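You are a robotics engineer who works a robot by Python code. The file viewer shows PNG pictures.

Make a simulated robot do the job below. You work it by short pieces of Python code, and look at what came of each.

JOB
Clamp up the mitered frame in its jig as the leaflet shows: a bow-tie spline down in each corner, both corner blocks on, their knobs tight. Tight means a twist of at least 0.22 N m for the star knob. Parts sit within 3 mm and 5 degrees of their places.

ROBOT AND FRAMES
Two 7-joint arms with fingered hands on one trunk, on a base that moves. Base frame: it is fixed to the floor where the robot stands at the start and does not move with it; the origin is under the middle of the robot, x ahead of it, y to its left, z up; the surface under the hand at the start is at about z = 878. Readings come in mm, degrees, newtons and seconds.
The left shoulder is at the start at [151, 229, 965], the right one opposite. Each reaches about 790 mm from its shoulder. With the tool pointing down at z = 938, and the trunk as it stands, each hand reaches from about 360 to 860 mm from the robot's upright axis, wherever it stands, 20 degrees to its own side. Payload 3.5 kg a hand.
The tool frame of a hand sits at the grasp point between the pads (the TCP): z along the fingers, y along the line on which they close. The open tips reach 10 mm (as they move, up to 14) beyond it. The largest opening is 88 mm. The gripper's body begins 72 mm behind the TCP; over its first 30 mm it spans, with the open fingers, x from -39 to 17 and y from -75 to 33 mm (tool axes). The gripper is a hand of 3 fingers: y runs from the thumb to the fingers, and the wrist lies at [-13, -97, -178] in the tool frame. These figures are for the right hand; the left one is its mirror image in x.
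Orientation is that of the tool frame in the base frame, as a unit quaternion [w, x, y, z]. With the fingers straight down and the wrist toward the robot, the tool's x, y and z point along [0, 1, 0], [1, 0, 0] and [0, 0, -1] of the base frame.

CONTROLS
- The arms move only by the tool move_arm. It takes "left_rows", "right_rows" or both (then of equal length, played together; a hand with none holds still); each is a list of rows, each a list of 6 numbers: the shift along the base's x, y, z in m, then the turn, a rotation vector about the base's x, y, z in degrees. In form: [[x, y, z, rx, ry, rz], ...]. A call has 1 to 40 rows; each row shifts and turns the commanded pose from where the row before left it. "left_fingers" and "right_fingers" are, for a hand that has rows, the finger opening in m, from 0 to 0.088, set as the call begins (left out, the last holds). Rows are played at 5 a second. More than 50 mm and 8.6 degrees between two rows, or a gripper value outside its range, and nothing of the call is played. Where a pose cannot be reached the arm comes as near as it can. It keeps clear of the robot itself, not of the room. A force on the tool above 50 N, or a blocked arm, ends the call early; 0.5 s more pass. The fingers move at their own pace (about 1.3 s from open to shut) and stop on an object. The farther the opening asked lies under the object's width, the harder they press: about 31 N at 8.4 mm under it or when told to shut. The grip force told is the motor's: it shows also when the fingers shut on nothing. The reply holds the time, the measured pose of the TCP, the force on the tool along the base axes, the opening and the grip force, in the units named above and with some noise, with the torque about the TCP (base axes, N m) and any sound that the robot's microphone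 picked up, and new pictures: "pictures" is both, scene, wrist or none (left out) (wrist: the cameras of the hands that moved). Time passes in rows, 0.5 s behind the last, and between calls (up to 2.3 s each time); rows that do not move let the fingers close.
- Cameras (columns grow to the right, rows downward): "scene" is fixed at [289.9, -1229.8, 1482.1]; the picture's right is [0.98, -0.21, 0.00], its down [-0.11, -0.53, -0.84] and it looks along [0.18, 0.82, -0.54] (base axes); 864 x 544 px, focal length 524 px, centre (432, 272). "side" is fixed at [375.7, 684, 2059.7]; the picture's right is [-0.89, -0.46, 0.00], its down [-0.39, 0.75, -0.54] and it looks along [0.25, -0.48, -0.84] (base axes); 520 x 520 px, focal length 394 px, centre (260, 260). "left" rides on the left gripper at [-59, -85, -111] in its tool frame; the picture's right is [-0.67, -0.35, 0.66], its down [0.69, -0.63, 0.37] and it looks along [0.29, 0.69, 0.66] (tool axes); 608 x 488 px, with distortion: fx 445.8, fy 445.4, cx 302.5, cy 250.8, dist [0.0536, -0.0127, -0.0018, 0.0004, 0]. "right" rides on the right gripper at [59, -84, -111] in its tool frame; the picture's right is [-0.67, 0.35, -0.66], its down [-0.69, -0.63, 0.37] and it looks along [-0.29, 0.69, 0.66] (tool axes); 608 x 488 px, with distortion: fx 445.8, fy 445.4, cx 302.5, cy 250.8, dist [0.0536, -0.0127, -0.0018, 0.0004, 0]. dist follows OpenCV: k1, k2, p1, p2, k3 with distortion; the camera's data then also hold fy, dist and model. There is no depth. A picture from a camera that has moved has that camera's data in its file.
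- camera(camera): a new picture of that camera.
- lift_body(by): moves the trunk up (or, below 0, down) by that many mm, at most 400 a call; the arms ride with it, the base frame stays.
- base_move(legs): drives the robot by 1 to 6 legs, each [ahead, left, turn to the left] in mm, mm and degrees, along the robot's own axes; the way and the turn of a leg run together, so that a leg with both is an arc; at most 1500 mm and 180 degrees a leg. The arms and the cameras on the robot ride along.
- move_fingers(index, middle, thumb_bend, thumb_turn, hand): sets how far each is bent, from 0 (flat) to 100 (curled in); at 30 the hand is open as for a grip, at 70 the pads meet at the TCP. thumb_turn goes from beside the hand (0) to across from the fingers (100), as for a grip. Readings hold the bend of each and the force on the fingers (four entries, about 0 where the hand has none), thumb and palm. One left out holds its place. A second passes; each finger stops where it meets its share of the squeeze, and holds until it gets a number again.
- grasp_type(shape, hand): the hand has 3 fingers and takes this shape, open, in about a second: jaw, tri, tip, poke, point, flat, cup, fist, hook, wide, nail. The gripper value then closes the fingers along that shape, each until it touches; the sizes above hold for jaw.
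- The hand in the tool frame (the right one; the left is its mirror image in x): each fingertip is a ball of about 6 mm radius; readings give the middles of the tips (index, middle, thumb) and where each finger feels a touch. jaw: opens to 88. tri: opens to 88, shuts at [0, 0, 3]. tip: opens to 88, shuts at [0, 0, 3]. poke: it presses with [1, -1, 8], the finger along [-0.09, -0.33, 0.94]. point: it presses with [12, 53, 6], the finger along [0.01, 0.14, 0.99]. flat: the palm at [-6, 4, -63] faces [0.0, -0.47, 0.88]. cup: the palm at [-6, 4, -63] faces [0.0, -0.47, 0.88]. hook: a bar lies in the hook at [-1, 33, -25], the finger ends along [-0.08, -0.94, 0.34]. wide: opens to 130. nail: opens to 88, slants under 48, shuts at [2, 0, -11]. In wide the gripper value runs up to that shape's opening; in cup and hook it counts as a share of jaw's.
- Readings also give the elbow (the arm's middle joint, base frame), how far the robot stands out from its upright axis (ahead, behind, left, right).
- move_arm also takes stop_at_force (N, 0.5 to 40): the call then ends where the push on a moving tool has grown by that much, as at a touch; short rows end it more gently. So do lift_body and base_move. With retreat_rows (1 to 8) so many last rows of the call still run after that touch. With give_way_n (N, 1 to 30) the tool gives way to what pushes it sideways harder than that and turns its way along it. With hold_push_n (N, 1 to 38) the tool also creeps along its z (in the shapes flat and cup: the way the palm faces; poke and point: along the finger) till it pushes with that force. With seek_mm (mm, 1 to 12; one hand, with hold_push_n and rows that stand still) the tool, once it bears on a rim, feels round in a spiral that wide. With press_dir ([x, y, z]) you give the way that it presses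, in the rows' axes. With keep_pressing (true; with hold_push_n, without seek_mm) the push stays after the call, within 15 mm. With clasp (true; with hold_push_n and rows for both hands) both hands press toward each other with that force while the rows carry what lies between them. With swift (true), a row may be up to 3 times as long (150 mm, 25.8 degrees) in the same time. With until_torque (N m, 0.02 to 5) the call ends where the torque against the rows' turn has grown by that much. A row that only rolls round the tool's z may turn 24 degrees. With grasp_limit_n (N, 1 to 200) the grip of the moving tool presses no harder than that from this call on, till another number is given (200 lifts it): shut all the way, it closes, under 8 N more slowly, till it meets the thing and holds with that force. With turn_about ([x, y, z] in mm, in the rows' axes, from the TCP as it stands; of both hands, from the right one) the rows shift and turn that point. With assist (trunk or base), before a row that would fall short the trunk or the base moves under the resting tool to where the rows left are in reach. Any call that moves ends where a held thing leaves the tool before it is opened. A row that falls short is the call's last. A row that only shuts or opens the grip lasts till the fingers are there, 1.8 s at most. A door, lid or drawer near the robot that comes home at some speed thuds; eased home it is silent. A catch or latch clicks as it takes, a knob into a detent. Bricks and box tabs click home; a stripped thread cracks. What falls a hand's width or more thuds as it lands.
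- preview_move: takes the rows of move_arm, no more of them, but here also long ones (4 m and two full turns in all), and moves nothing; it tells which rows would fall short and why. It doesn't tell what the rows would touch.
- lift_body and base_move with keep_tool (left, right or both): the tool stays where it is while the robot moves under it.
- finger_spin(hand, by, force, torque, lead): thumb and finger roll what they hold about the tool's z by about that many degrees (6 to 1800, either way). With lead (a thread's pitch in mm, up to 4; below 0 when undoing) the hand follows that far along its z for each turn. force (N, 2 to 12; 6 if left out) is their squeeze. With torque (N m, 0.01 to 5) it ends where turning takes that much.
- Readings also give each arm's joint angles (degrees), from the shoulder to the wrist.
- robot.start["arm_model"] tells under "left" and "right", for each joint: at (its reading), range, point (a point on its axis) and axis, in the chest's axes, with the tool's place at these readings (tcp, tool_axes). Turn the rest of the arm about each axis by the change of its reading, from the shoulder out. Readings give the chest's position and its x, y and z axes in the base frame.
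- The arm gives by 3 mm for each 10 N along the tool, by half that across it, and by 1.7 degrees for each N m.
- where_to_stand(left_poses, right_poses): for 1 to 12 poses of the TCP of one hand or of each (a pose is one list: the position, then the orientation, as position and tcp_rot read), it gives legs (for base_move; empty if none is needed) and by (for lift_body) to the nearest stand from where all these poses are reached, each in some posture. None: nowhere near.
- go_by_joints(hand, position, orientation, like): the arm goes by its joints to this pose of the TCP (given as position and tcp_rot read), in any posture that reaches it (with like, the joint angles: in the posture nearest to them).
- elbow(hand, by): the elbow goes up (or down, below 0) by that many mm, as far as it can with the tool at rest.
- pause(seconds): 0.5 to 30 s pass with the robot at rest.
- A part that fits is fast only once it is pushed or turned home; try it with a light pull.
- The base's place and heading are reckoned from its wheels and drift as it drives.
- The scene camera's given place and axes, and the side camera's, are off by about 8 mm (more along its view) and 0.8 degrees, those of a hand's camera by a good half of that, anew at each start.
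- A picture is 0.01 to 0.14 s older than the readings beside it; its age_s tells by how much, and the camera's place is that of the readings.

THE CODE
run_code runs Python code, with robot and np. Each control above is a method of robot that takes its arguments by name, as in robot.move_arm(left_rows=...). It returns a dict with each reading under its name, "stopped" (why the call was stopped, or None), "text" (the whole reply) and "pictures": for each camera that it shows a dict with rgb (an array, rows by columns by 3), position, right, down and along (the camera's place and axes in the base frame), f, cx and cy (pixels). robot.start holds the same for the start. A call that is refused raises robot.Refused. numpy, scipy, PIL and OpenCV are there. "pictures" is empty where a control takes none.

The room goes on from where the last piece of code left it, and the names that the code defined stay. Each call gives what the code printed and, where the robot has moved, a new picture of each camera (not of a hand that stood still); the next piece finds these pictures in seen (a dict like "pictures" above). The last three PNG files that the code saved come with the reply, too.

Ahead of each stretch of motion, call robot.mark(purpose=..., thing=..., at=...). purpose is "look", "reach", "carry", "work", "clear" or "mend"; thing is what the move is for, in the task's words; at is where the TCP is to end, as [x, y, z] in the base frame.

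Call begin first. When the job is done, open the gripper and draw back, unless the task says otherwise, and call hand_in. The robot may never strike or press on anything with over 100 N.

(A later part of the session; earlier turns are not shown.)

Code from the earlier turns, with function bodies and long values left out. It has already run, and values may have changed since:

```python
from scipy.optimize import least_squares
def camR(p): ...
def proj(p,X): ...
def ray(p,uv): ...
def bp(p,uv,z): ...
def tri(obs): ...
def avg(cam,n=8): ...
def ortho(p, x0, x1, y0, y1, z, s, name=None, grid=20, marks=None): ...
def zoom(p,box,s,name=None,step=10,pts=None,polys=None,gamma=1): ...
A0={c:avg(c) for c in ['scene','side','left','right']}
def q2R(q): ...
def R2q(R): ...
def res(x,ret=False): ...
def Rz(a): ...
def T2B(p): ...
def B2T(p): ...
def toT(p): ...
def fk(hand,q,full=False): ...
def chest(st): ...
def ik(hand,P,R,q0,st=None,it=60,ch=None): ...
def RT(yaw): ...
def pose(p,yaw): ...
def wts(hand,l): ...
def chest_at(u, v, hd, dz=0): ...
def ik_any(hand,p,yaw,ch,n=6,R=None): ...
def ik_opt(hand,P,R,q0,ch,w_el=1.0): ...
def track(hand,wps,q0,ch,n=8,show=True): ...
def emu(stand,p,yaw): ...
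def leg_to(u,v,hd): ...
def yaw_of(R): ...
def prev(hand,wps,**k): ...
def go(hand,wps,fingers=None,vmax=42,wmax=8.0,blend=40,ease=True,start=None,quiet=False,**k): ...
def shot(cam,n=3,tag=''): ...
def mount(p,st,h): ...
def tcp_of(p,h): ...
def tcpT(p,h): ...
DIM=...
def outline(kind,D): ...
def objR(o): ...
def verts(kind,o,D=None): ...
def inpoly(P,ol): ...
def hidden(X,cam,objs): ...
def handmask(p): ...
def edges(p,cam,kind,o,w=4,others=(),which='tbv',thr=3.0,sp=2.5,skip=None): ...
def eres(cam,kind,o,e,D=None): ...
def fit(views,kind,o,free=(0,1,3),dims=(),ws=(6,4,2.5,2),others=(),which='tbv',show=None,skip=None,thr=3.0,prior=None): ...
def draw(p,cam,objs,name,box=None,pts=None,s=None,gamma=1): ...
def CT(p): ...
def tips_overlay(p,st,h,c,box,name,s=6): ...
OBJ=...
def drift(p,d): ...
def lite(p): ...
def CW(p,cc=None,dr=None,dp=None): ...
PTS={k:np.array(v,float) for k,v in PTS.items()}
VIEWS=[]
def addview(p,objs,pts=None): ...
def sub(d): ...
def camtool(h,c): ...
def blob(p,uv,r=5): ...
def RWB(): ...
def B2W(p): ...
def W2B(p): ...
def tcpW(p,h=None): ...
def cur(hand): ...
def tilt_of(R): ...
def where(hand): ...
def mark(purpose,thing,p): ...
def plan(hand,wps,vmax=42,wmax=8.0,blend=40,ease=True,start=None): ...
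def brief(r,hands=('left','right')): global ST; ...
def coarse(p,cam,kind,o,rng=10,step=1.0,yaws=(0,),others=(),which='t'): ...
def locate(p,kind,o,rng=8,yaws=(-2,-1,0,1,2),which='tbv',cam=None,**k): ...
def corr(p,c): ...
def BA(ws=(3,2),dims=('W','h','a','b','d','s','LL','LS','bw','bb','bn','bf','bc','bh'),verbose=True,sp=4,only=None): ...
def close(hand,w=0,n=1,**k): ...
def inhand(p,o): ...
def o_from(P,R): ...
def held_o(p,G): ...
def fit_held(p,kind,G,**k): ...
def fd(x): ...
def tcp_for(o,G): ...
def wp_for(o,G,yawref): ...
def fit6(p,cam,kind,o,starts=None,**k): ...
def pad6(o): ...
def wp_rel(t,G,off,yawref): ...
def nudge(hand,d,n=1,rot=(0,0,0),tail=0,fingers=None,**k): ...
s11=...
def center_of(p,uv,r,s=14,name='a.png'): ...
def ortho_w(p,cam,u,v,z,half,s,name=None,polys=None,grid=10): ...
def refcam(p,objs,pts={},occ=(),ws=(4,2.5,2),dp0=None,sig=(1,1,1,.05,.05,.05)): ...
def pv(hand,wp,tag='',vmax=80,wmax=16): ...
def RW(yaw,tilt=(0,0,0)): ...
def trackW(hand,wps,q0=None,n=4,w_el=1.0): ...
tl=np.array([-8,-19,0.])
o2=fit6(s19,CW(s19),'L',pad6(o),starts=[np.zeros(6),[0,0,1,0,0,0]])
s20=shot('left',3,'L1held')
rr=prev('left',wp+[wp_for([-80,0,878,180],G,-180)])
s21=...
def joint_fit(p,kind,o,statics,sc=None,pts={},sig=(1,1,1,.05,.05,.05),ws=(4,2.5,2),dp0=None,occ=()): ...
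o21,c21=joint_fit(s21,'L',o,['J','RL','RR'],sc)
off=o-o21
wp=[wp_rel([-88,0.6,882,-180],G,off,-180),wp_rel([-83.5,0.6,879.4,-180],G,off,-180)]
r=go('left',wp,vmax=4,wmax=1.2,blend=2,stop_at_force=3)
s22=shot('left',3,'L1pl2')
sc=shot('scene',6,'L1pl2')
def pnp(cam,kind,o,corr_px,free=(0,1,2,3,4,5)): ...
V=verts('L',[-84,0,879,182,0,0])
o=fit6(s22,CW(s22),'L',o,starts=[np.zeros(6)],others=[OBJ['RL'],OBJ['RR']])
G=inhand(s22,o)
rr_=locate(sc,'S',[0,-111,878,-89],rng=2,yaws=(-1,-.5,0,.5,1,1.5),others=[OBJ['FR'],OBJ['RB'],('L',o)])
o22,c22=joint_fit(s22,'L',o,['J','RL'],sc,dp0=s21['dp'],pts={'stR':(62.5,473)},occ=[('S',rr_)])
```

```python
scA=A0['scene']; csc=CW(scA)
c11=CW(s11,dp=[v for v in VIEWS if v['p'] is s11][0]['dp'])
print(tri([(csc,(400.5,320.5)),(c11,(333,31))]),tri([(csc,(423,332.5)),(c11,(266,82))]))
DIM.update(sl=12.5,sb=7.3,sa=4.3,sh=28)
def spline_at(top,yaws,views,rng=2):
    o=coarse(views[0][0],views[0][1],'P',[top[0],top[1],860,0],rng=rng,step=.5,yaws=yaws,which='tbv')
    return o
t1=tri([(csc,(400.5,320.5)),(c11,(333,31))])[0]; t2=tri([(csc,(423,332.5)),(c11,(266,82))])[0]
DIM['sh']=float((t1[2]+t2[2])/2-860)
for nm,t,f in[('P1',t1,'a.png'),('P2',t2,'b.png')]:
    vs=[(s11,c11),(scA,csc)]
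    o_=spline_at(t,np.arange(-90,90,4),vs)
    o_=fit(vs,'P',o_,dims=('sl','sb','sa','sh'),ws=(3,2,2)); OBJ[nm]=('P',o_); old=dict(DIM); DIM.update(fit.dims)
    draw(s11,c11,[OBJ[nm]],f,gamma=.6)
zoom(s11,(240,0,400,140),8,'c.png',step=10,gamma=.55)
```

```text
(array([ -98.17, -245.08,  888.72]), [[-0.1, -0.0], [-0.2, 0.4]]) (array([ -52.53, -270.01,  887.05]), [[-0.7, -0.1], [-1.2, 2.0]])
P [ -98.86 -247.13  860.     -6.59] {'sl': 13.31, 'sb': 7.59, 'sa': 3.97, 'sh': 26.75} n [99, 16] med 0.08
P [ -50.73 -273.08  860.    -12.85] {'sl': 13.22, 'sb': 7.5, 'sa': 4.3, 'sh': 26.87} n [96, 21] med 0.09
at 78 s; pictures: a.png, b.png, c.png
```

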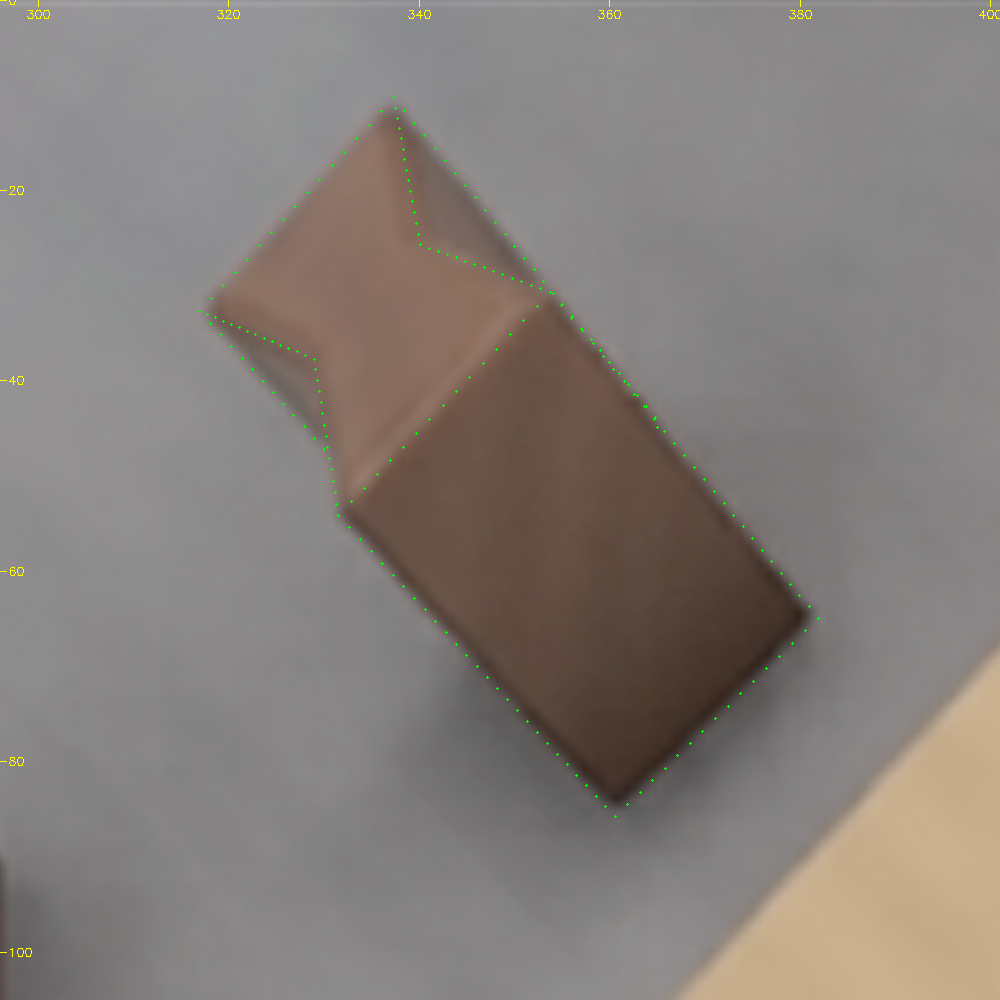

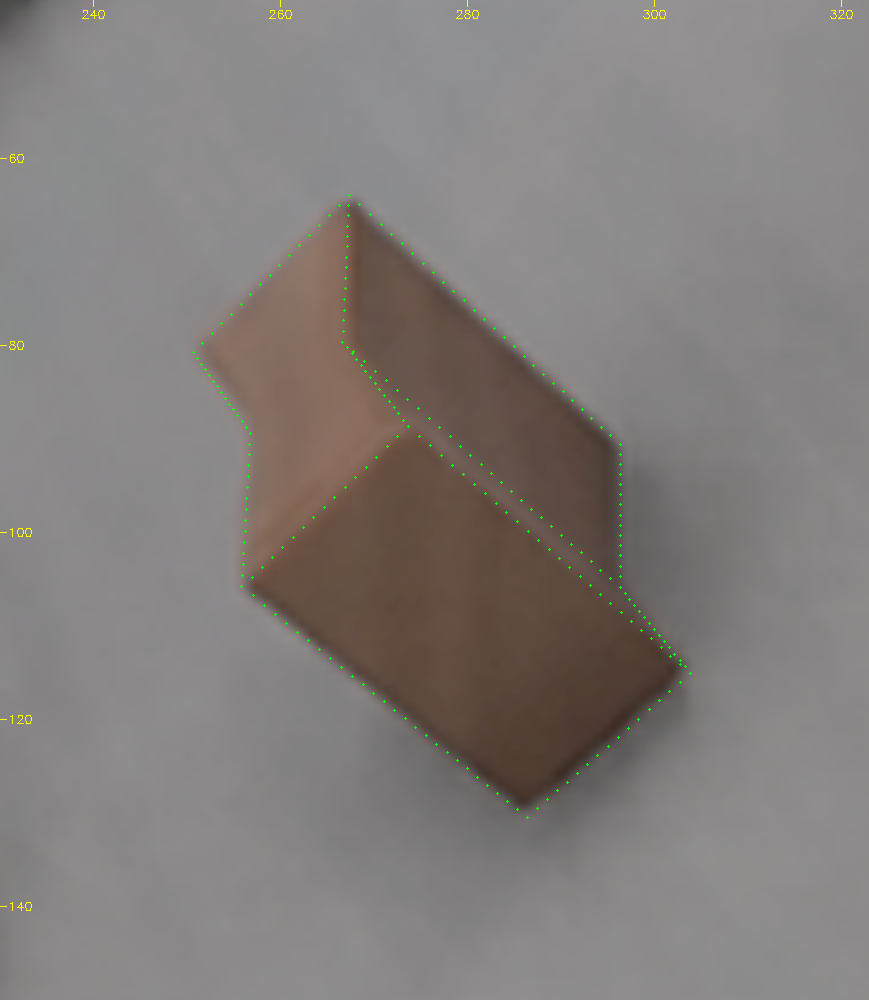

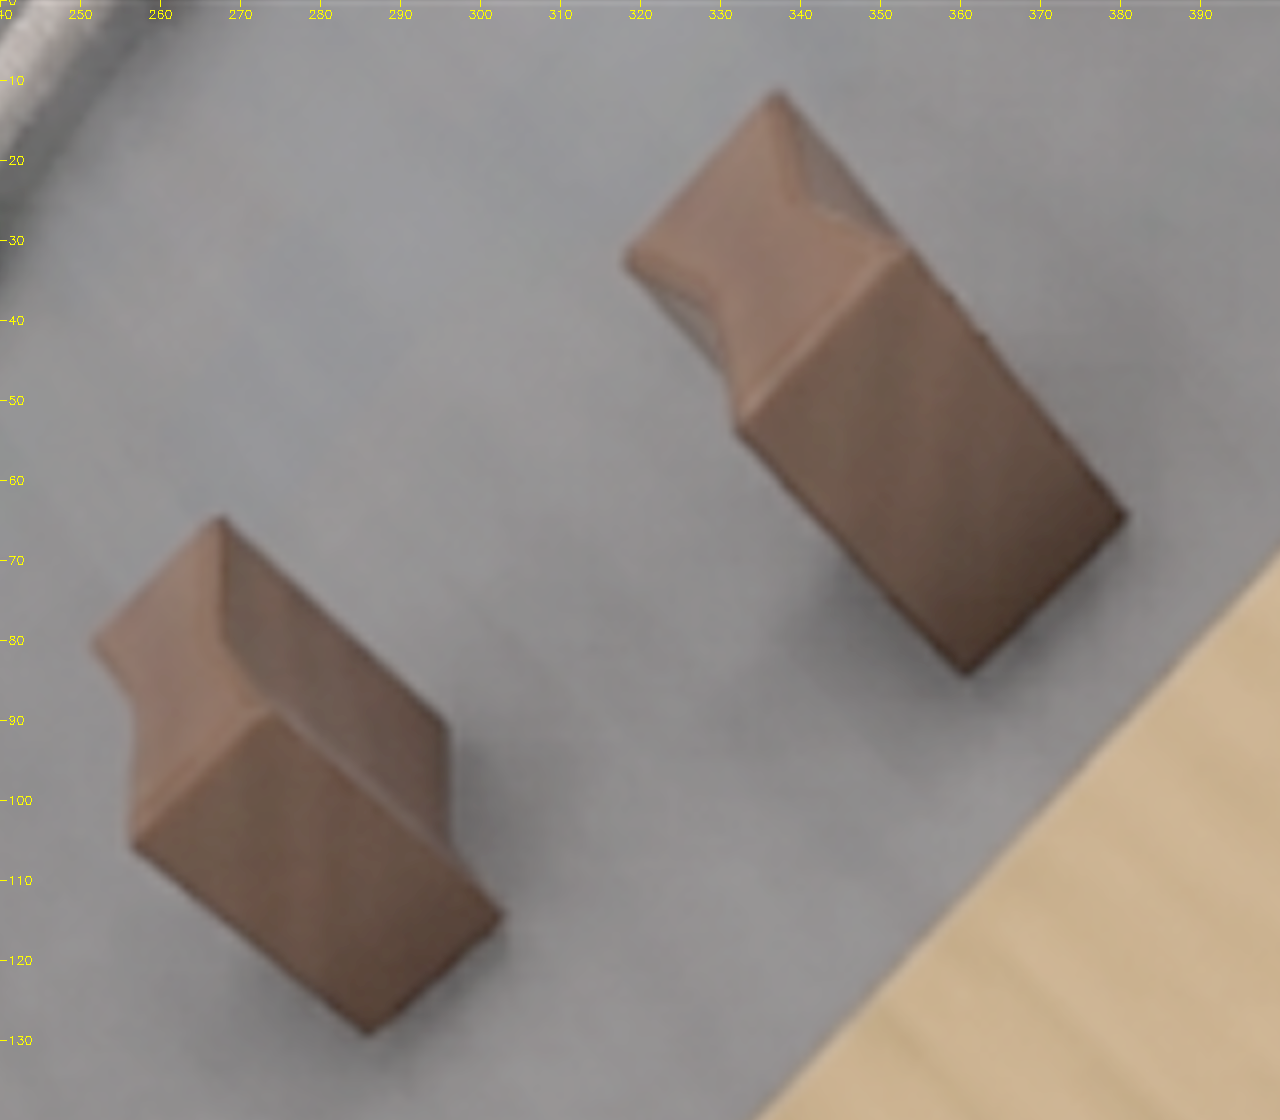

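```python
DIM.update(sl=13.0,sb=7.5,sa=4.4,sh=27)
OBJ['RR']=('S',rr_+[0,-1,0,0])
off=o-o22; off[3]=(off[3]+180)%360-180
mark('mend','long frame rail',(-80,0,892))
r=go('left',[wp_rel([-82.0,0.5,879.3,-180],G,off,-180)],vmax=2,wmax=.9)
s23=shot('left',3,'L1pl3'); sc=shot('scene',6,'L1pl3')
YS=[np.array([0,0,0,a,0,0.]) for a in(0,-1,1,-2,2,-3,3)]
o=fit6(s23,CW(s23),'L',held_o(s23,G),starts=YS,others=[OBJ['RL']]); G=inhand(s23,o); print(G[0])
o23,c23=joint_fit(s23,'L',o,['J','RL'],sc,dp0=s22['dp'],occ=[OBJ['RR']])
draw(s23,c23,[OBJ[k] for k in['J','RL','RR']]+[('L',o23)],'a.png',box=(0,0,608,488))
zoom(s23,(490,0,608,200),5,'b.png',step=20)
```

```text
t 79.1 stopped: None
  left W [-82.19  -1.18 893.43] yaw 176.06 tilt [-0.57  0.79] (read [-81.7   0.5 892.6] ) F [-0.1 -0.6 -1. ] M [-0.01 -0.01  0.04] w 24.6 g 31.1 
     q [85.0, 23.7, -73.3, 89.3, 154.7, -117.1, -62.5] el [ -61.  261. 1089.] ff [19.4, 12.4, 0.1, 0.0, 31.1, 0.1] tips [[-5.9, 20.6, 3.1], [9.9, 20.3, 3.0], [-0.7, -24.6, 3.4]]
  >> ["left joints allow a turn about the tool's z of: [160.0, -180.0]"]
fit6 [ -80.16   -0.14  879.77 -182.02    0.15    0.49] score 193 of 226
[-1.33 -2.13 13.63]
joint: cam shift [-1.81  2.93  1.96] rot [0.01 0.   0.  ] n [5, 5] 125 65 -> [ -80.04   -0.27  881.14 -182.34    0.33    1.51]
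at 79 s; pictures: scene, left, side, a.png, b.png
```

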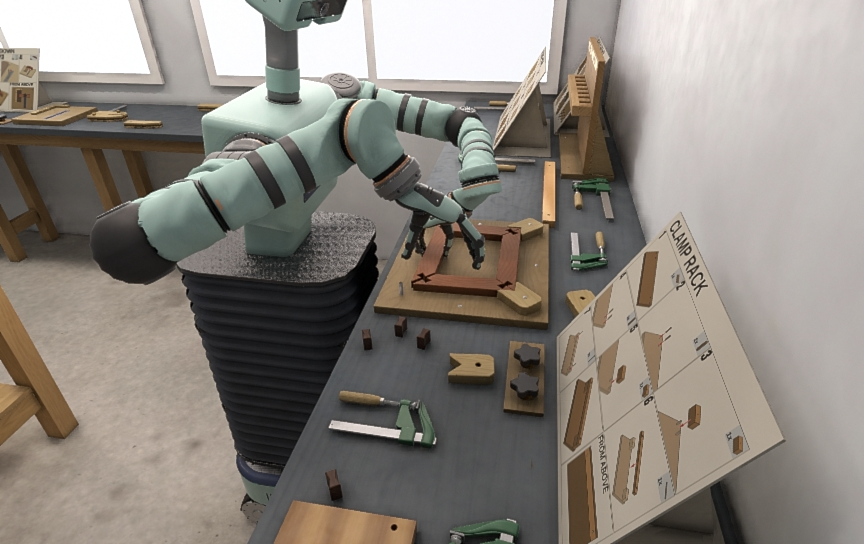

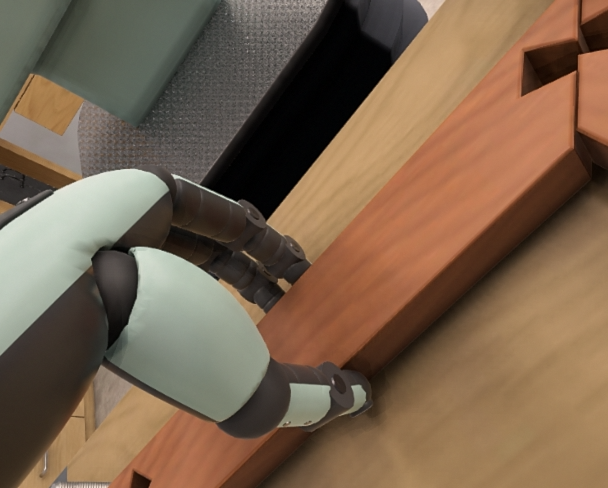

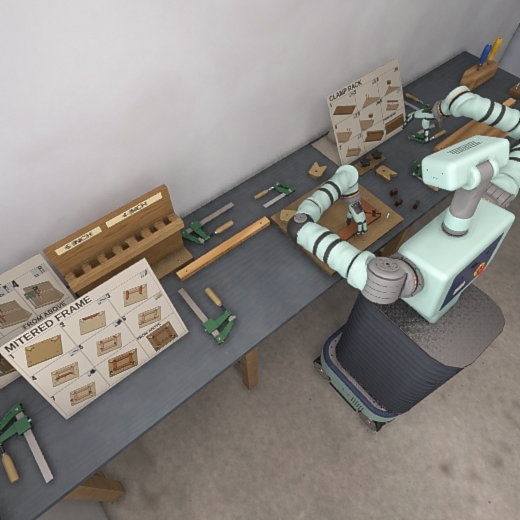

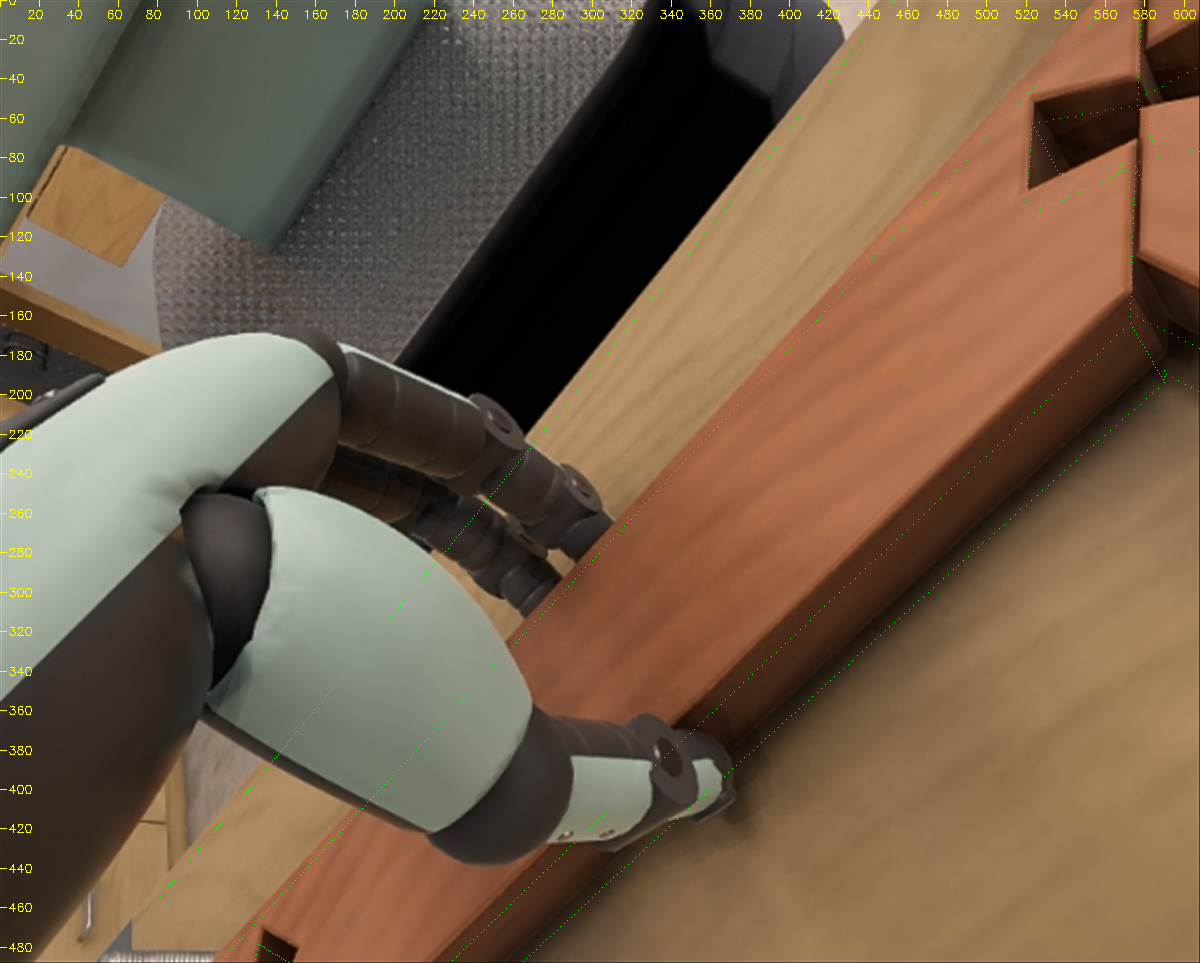

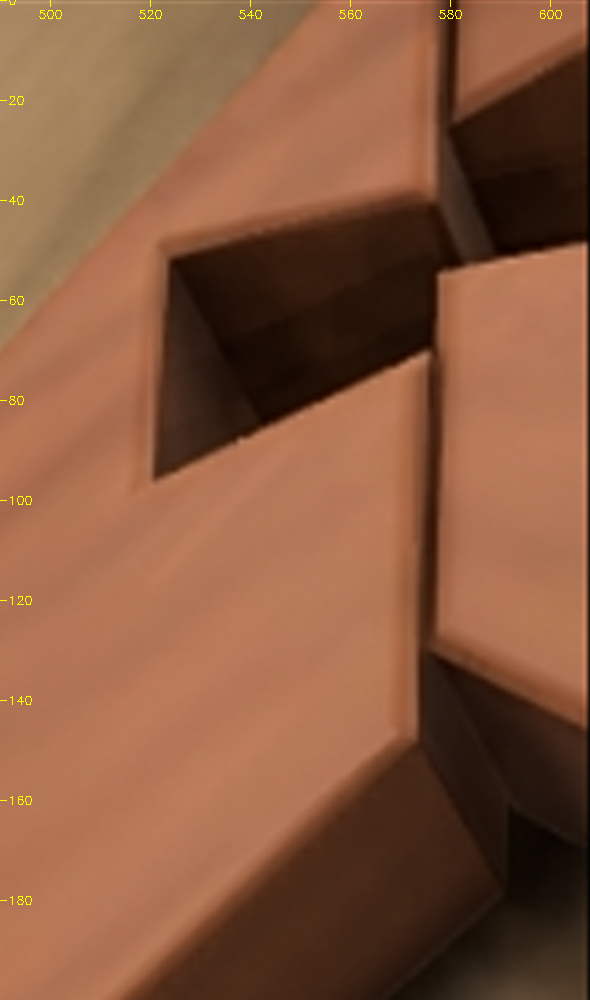

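```python
def joint_fit2(p,kind,o,statics,sc=None,pts={},sig=(1.2,1.2,1.2,.05,.05,.05),ws=(6,4,2.5,2),dp0=None,occ=(),free=(0,1,2,3,4,5),wsc=2):
    """like joint_fit, but the part keeps its place in the picture while the camera is refined"""
    c0=CW(p); dp=np.zeros(6) if dp0 is None else dp0.copy(); o=pad6(o); sig=np.array(sig,float)
    obs=[(n,OBJ[n]) for n in statics]; eo=edges(p,c0,kind,o,w=2,others=[b for n,b in obs if n!='J']+list(occ),thr=3)
    o=o+np.r_[camR(c0).T@dp[:3],0,0,0]
    for w in ws:
        c=corr(c0,dp); allo=[b for n,b in obs]+list(occ)
        es=[edges(p,c,*ob,w=w,others=[b for b in allo if b is not ob]+[(kind,o)],thr=4,which='t' if n=='J' else 'tv') for n,ob in obs]
        e2=edges(sc,CW(sc),kind,o,w=1.5,others=[b for n,b in obs if n!='J']+list(occ),thr=4) if sc is not None else []
        def f(x):
            c=corr(c0,x[:6]); r=[np.tile(eres(c,*ob,e),3) for (n,ob),e in zip(obs,es) if len(e)]+[eres(c,kind,x[6:],eo)]
            if len(e2): r.append(eres(CW(sc),kind,x[6:],e2)*wsc)
            for n,uv in pts.items(): r.append(np.tile(proj(c,PTS[n])-uv,12))
            r.append(np.tile(x[:6]/sig*.1,50)); return np.concatenate(r)
        sl=least_squares(f,np.r_[dp,o],loss='cauchy',f_scale=max(.5,w/4)); dp=sl.x[:6]; o=sl.x[6:]
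    print('joint: cam shift',camR(c0).T@dp[:3],'rot',dp[3:],'n',[len(e) for e in es],len(eo),len(e2),'->',o); p['dp']=dp
    return o,corr(c0,dp)
PTS['cFR']=np.array([-164.6,-194.6,877.6])
o23,c23=joint_fit2(s23,'L',o,['J'],sc,pts={'cFR':(66.6,467.5)})
rl_=locate(s23,'S',[0,113,878,88.3],rng=3,yaws=(0,),cam=c23,others=[('L',o23)],free=(0,1),which='t')
draw(s23,c23,[OBJ['J'],('S',rl_),('L',o23)],'a.png',box=(0,0,608,488))
rr_=locate(sc,'S',OBJ['RR'][1],rng=2,yaws=(-1,-.5,0,.5,1,1.5),others=[OBJ['FR'],OBJ['RB'],('L',o23)])
rl2=locate(sc,'S',[0,113,878,88.5],rng=2,yaws=(-1,-.5,0,.5,1,1.5),others=[OBJ['FL'],OBJ['RB'],('L',o23)])
draw(sc,CW(sc),[('S',rr_),('S',rl2),('L',o23),OBJ['RB'],OBJ['FR'],OBJ['FL']],'b.png',box=(395,205,535,305),s=9)
```

```text
joint: cam shift [-0.68  3.23 -0.71] rot [0.05 0.02 0.02] n [10] 243 67 -> [ -80.84    3.17  879.13 -182.1     0.2     0.38]
S [ -0.5  115.43 878.    88.3 ] {} n [56] med 0.17
S [  -1.77 -111.22  878.    -88.82] {} n [105] med 0.12
S [ -0.1  113.35 878.    88.42] {} n [71] med 0.22
at 79 s; pictures: a.png, b.png
```

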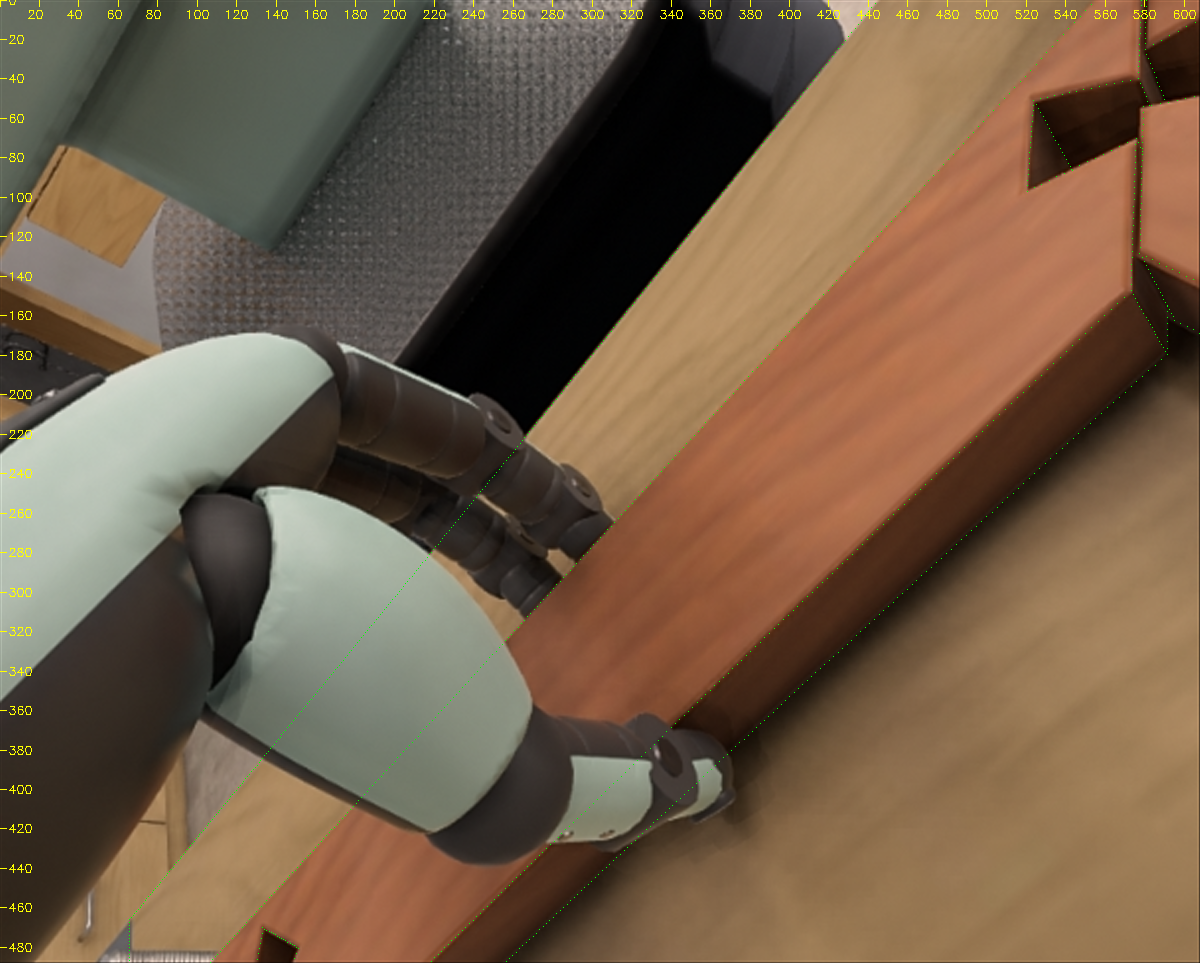

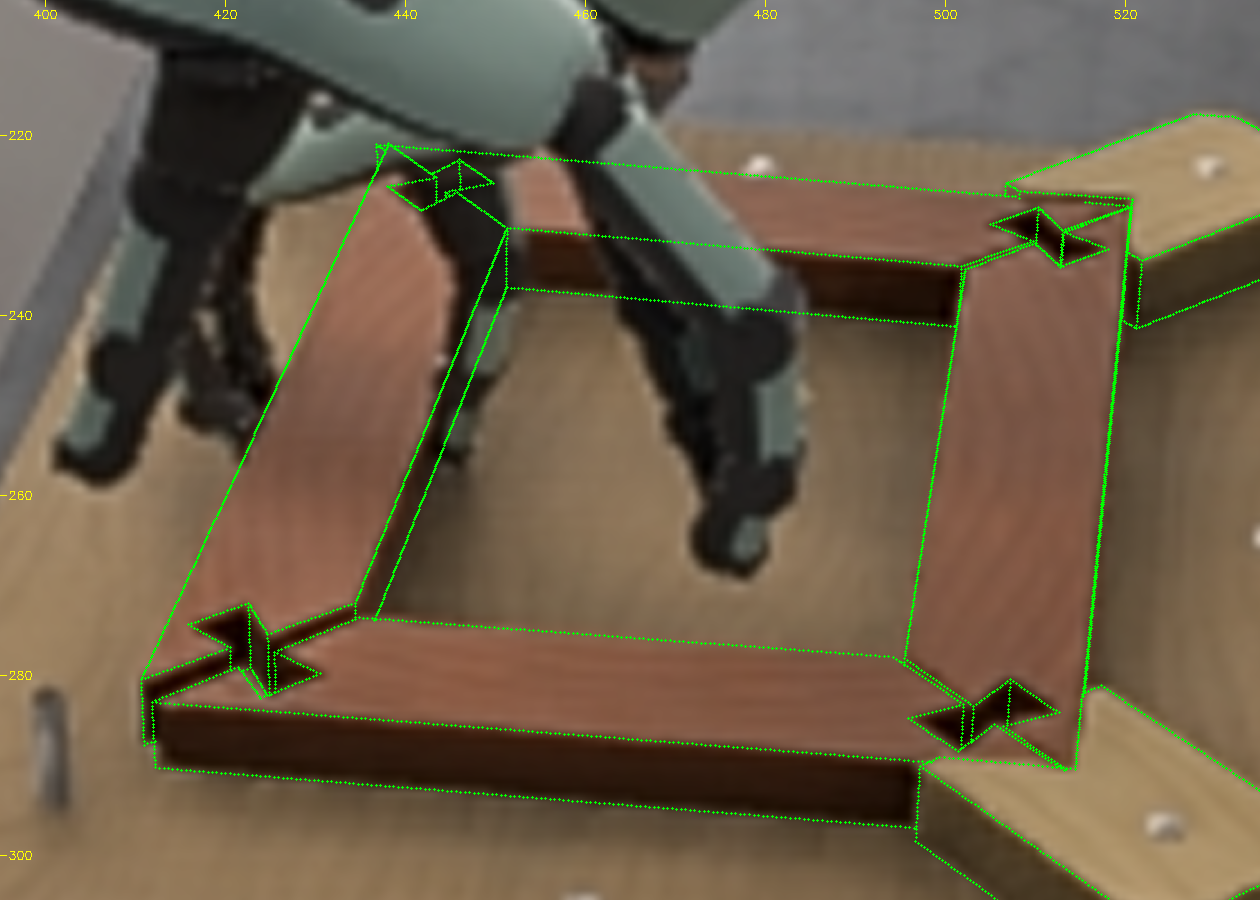

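```python
OBJ['RR']=('S',rr_+[0,-1,0,0]); OBJ['RL']=('S',rl2.copy())
def rowsW(d,rot=(0,0,0),n=1):
    M=RWB(); return [[float(a) for a in np.r_[M@np.array(d,float)/1000/n,M@np.array(rot,float)/n]]]*n
Z=[[0.]*6]
r=brief(robot.move_arm(left_rows=Z*4+rowsW((1.2,-2.3,0),(0,0,2.1),4)+Z*2,hold_push_n=2),('left',))
def look_front(tag):
    global G
    p=shot('left',3,tag); sc=shot('scene',6,tag)
    o=fit6(p,CW(p),'L',held_o(p,G),starts=YS,others=[OBJ['RL']]); G=inhand(p,o)
    oj,c=joint_fit2(p,'L',o,['J'],sc,dp0=s23['dp'],ws=(4,2.5,2))
    return p,sc,oj,c
s24,sc,o24,c24=look_front('L1pl4')
draw(s24,c24,[OBJ['J'],OBJ['RL'],('L',o24)],'a.png',box=(0,0,608,488))
draw(sc,CW(sc),[OBJ['RR'],OBJ['RL'],('L',o24),OBJ['RB'],OBJ['FR'],OBJ['FL']],'b.png',box=(395,205,535,305),s=9)
```

```text
t 81.3 stopped: None
  left W [-82.35  -3.38 891.61] yaw 177.77 tilt [-0.53  0.8 ] (read [-82.5  -1.4 891.5] ) F [0.9 0.1 1.6] M [-0.01 -0.05  0.02] w 24.6 g 31.2 
     q [84.7, 23.7, -73.1, 89.1, 153.9, -115.9, -61.8] el [ -59.  258. 1089.] ff [18.2, 13.6, 0.0, 0.0, 32.0, 0.1] tips [[-5.9, 20.6, 3.1], [9.9, 20.3, 3.0], [0.3, -25.1, 2.1]]
  >> ["left joints allow a turn about the tool's z of: [170.0, -180.0]"]
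fit6 [-81.03  -2.56 877.58 177.92  -0.29   0.65] score 207 of 271
joint: cam shift [0.55 2.08 0.27] rot [-0.01  0.02 -0.05] n [8] 273 64 -> [-80.34  -0.45 877.87 177.95  -0.25   0.53]
at 81 s; pictures: scene, side, a.png, b.png
```

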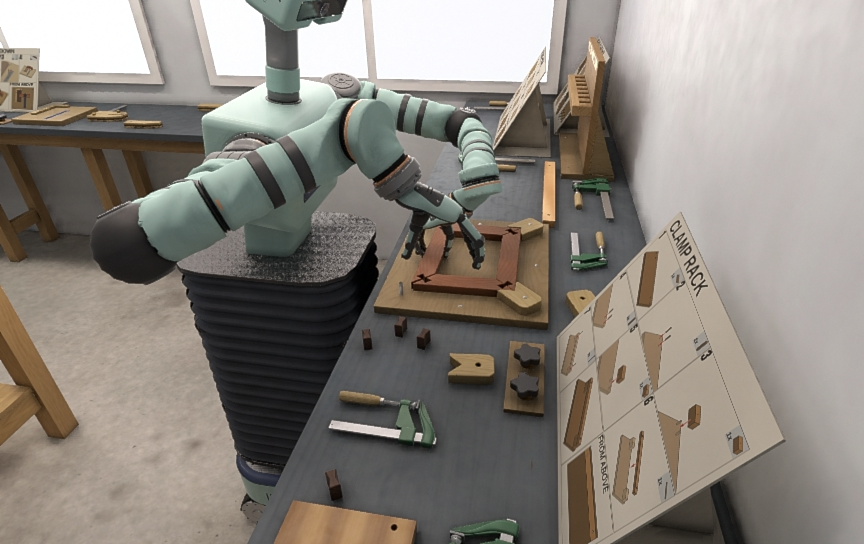

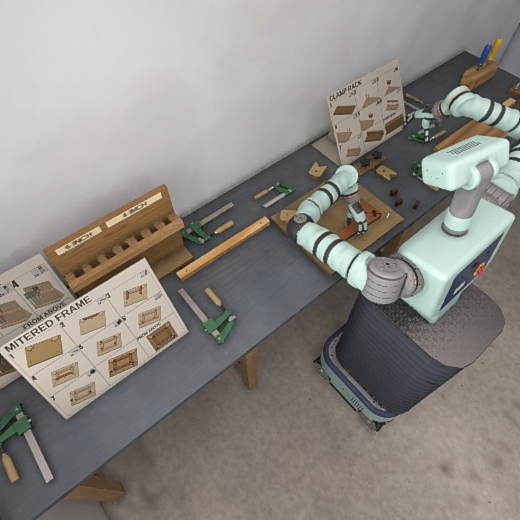

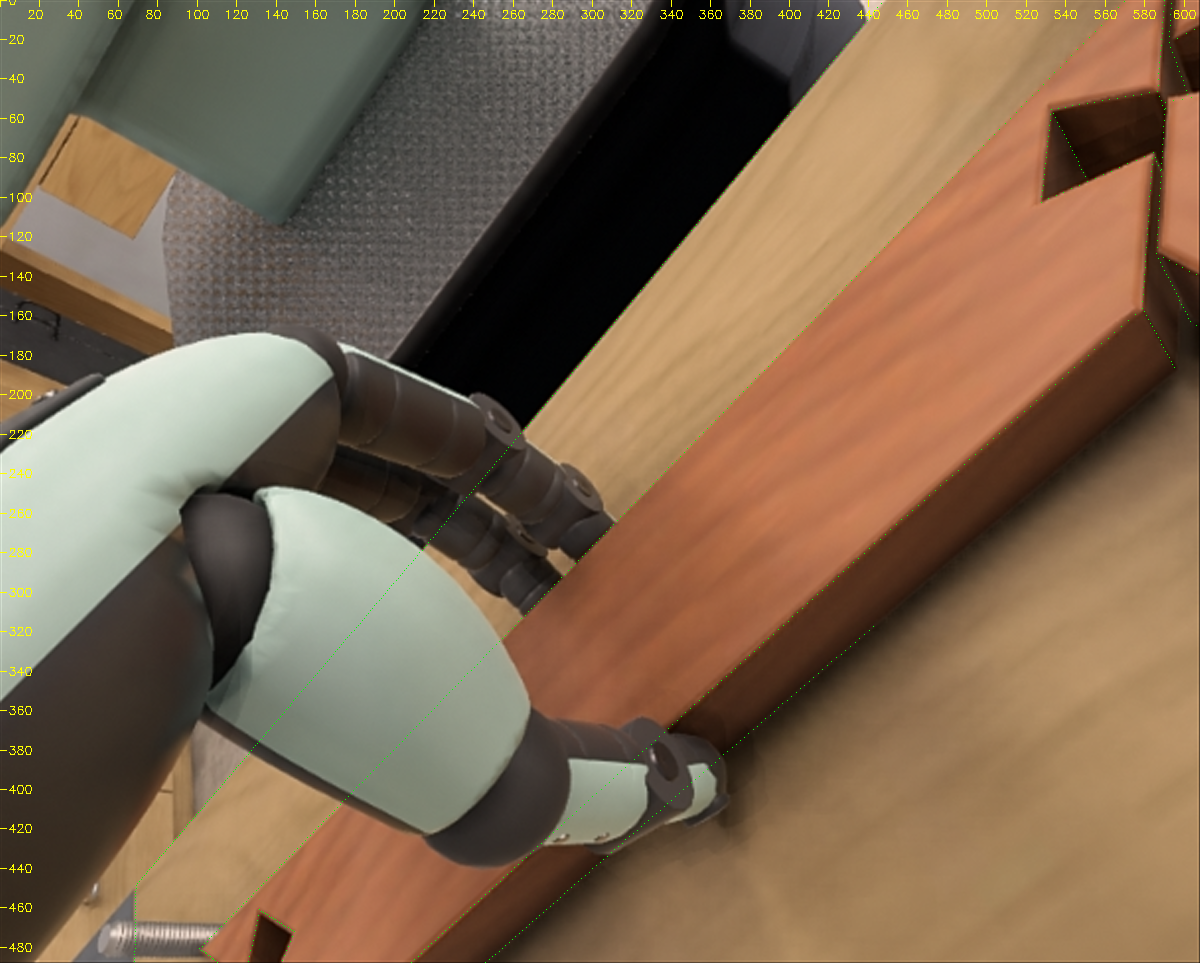

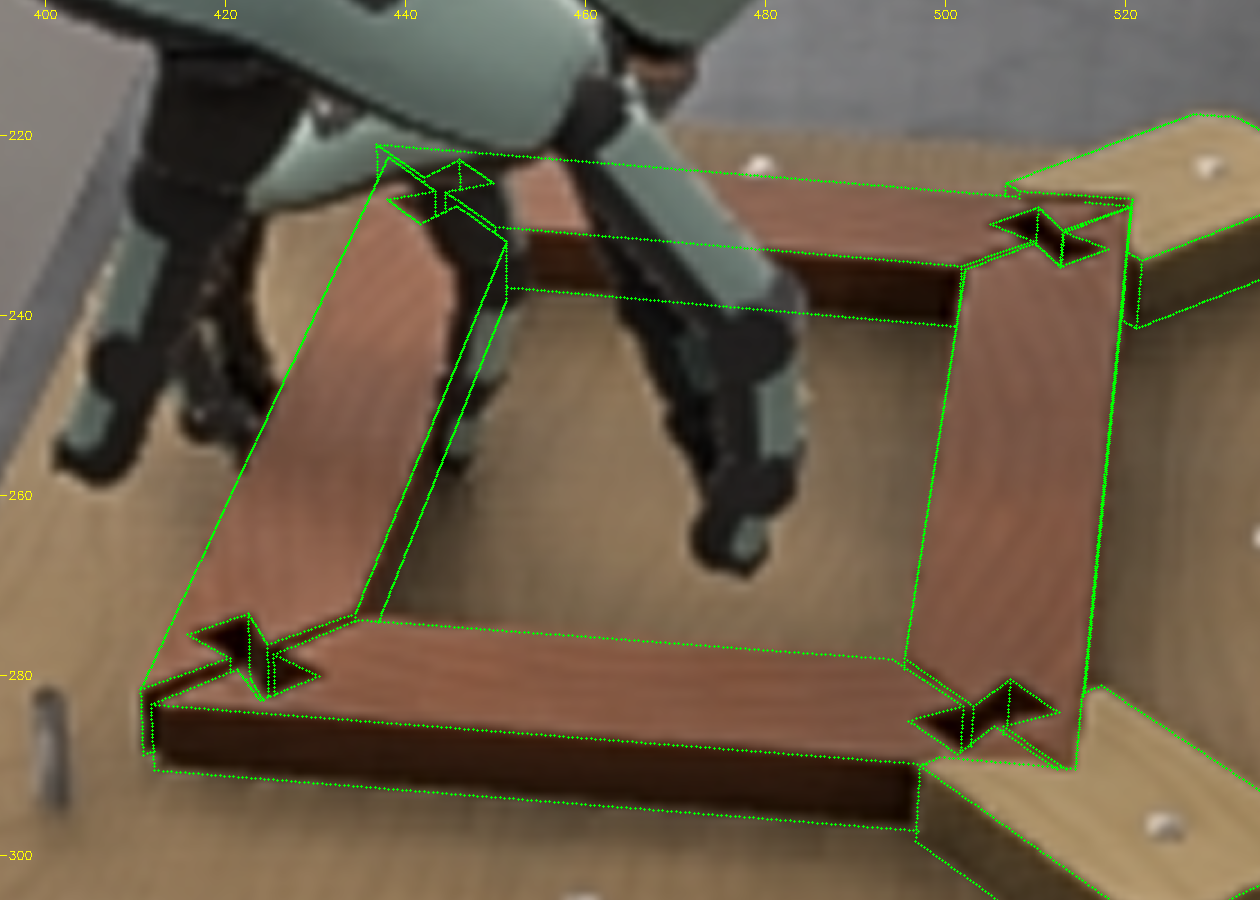

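```python
r=brief(robot.move_arm(left_rows=rowsW((0.8,0.8,0),(0,0,2.1),4)+Z*2),('left',))
s25,sc,o25,c25=look_front('L1pl5')
draw(s25,c25,[OBJ['J'],OBJ['RL'],('L',o25)],'a.png',box=(0,0,608,488))
draw(sc,CW(sc),[OBJ['RR'],OBJ['RL'],('L',o25),OBJ['RB'],OBJ['FR'],OBJ['FL']],'b.png',box=(395,205,535,305),s=9)
```

```text
t 82.6 stopped: None
  left W [-80.2   -1.75 891.73] yaw 179.91 tilt [-0.76  0.59] (read [-80.4  -1.8 890.6] ) F [-0.2 -0.8  0.4] M [ 0.   -0.01 -0.  ] w 24.7 g 31.2 
     q [84.1, 24.5, -72.5, 89.6, 153.0, -114.6, -61.1] el [ -59.  266. 1085.] ff [18.2, 14.2, 0.0, 0.0, 31.7, 0.1] tips [[-5.9, 20.6, 3.1], [9.9, 20.3, 3.0], [0.9, -25.0, 3.0]]
  >> ["left joints allow a turn about the tool's z of: [170.0, -180.0]"]
fit6 [ -78.49   -1.67  878.15 -181.7     0.01    0.  ] score 217 of 272
joint: cam shift [-0.28  1.77  0.15] rot [0.01 0.01 0.02] n [9] 273 59 -> [ -78.72    0.12  878.34 -181.7    -0.01   -0.05]
at 83 s; pictures: scene, side, a.png, b.png
```

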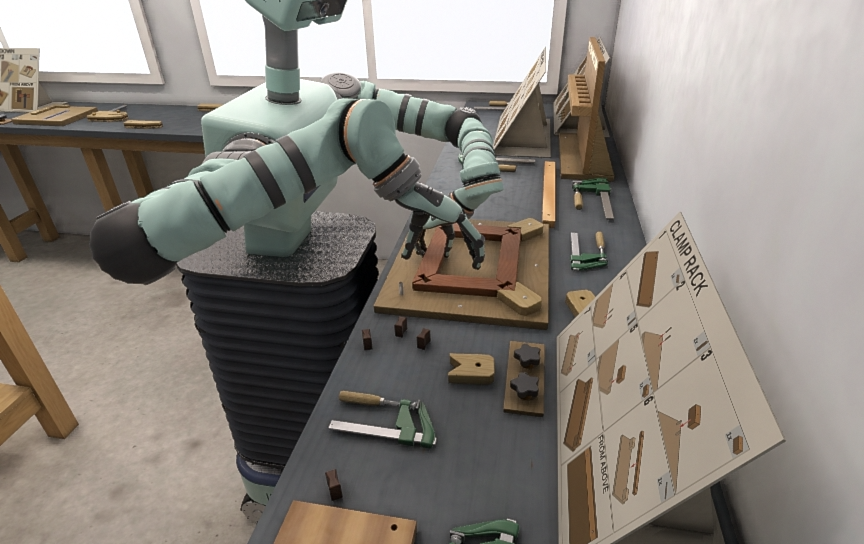

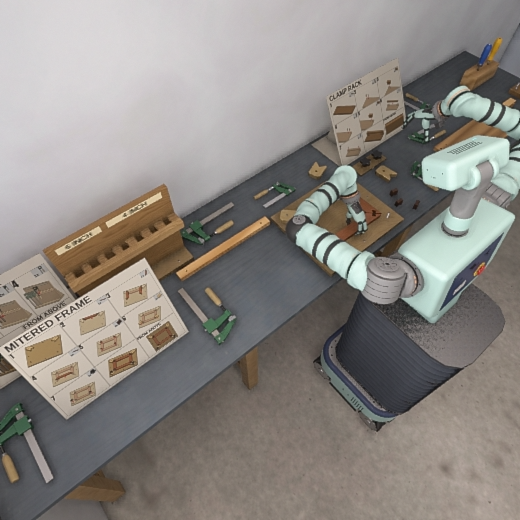

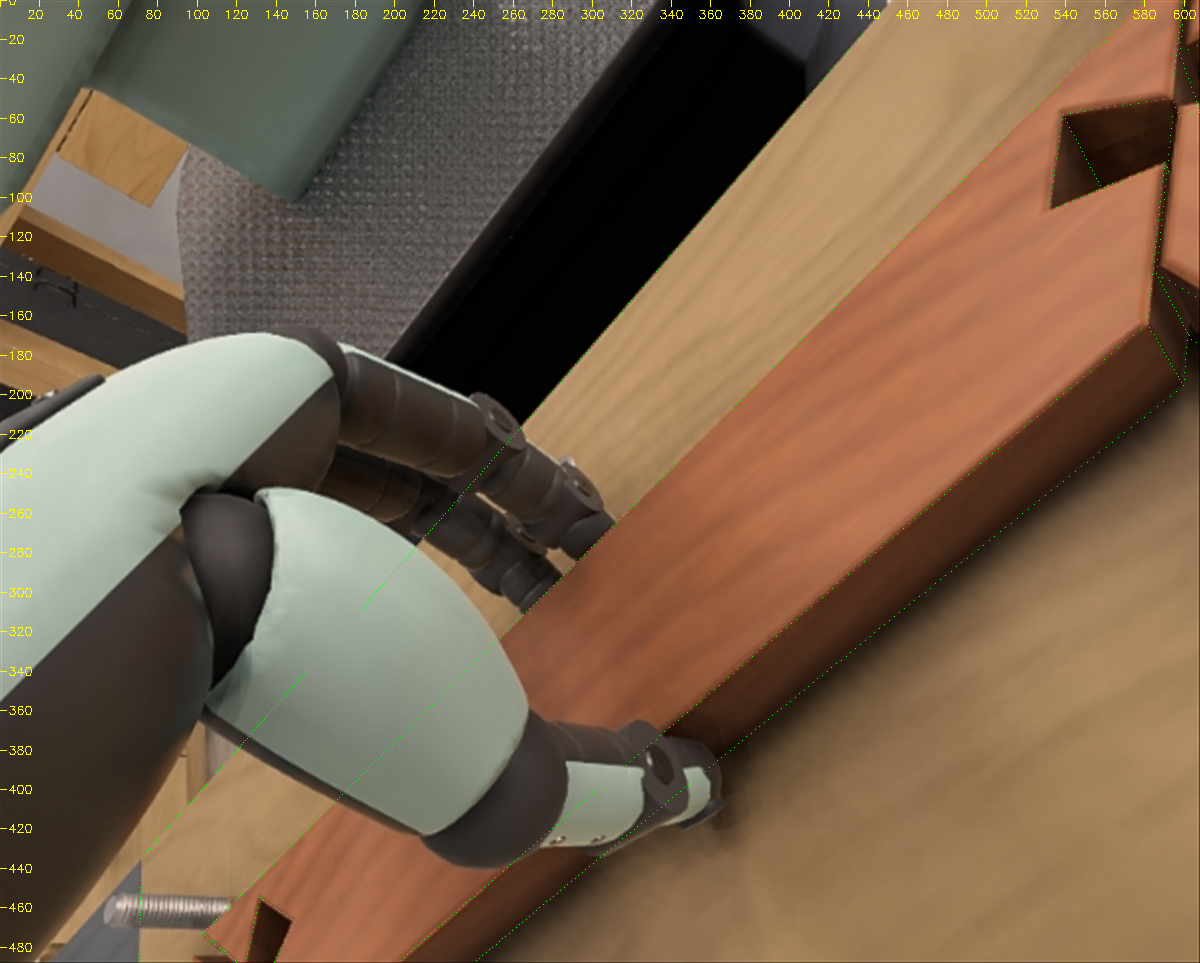

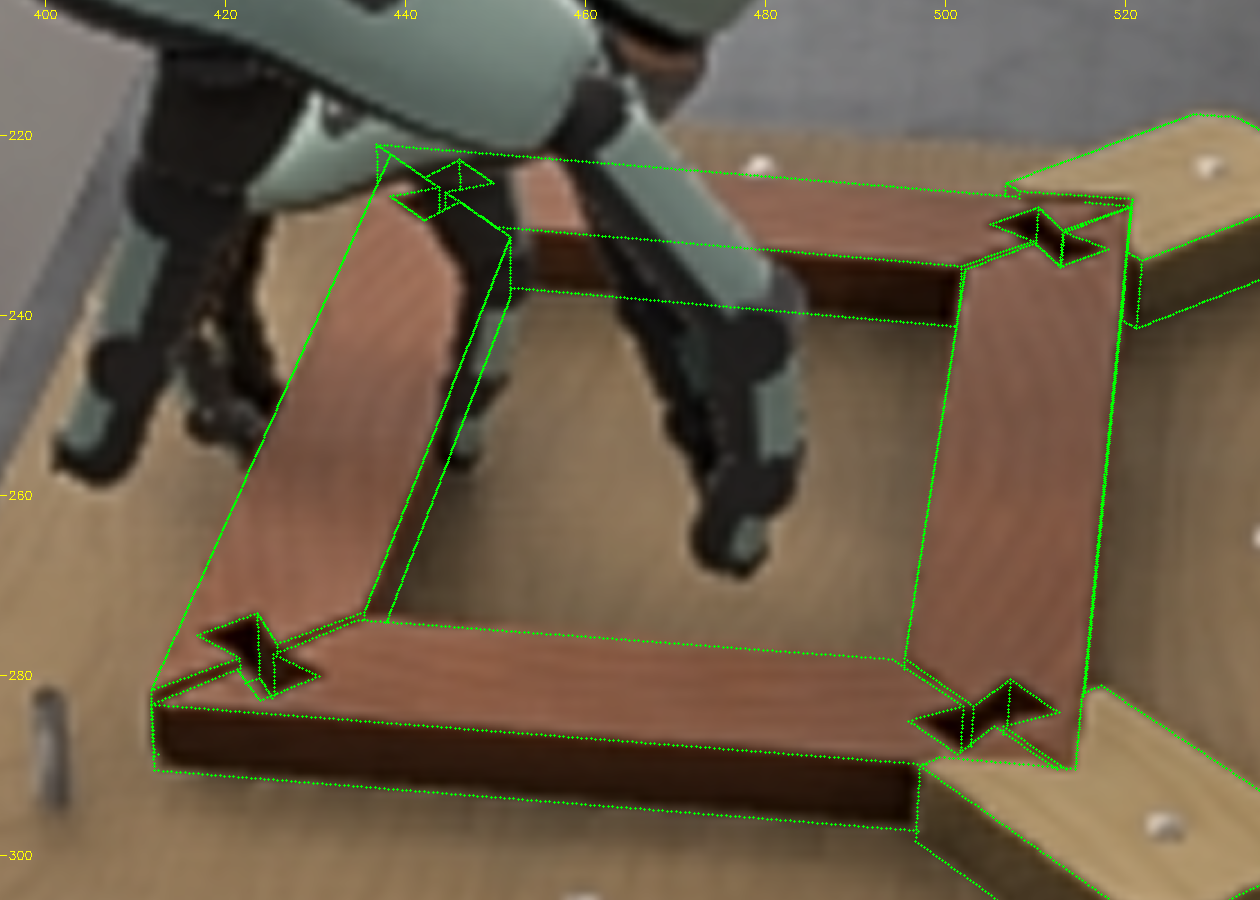

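```python
r=brief(robot.move_arm(left_rows=rowsW((-0.7,0.3,0),(0,0,2.0),4)+Z*2),('left',))
s26,sc,o26,c26=look_front('L1pl6')
draw(s26,c26,[OBJ['J'],OBJ['RL'],('L',o26)],'a.png',box=(0,0,608,488))
```

```text
t 84.3 stopped: None
  left W [-80.48  -1.08 892.02] yaw -177.87 tilt [-0.48  0.64] (read [-80.3  -1.4 891.2] ) F [-0.6  0.6  0.8] M [ 0.   -0.05 -0.13] w 24.7 g 31.3 
     q [83.8, 25.0, -72.3, 90.0, 152.4, -113.3, -60.0] el [ -59.  272. 1085.] ff [21.5, 11.1, 0.0, 0.0, 31.8, 0.0] tips [[-4.5, 19.9, 3.0], [7.1, 20.2, 4.0], [0.1, -26.0, 3.2]]
  >> ["left joints allow a turn about the tool's z of: [170.0, -180.0]"]
fit6 [ -77.81   -0.42  878.34 -179.77   -0.05   -0.02] score 199 of 248
joint: cam shift [-0.01  1.08 -0.21] rot [ 0.   -0.    0.03] n [11] 241 58 -> [ -77.79    0.59  878.23 -179.83   -0.02   -0.02]
at 84 s; pictures: scene, side, a.png
```

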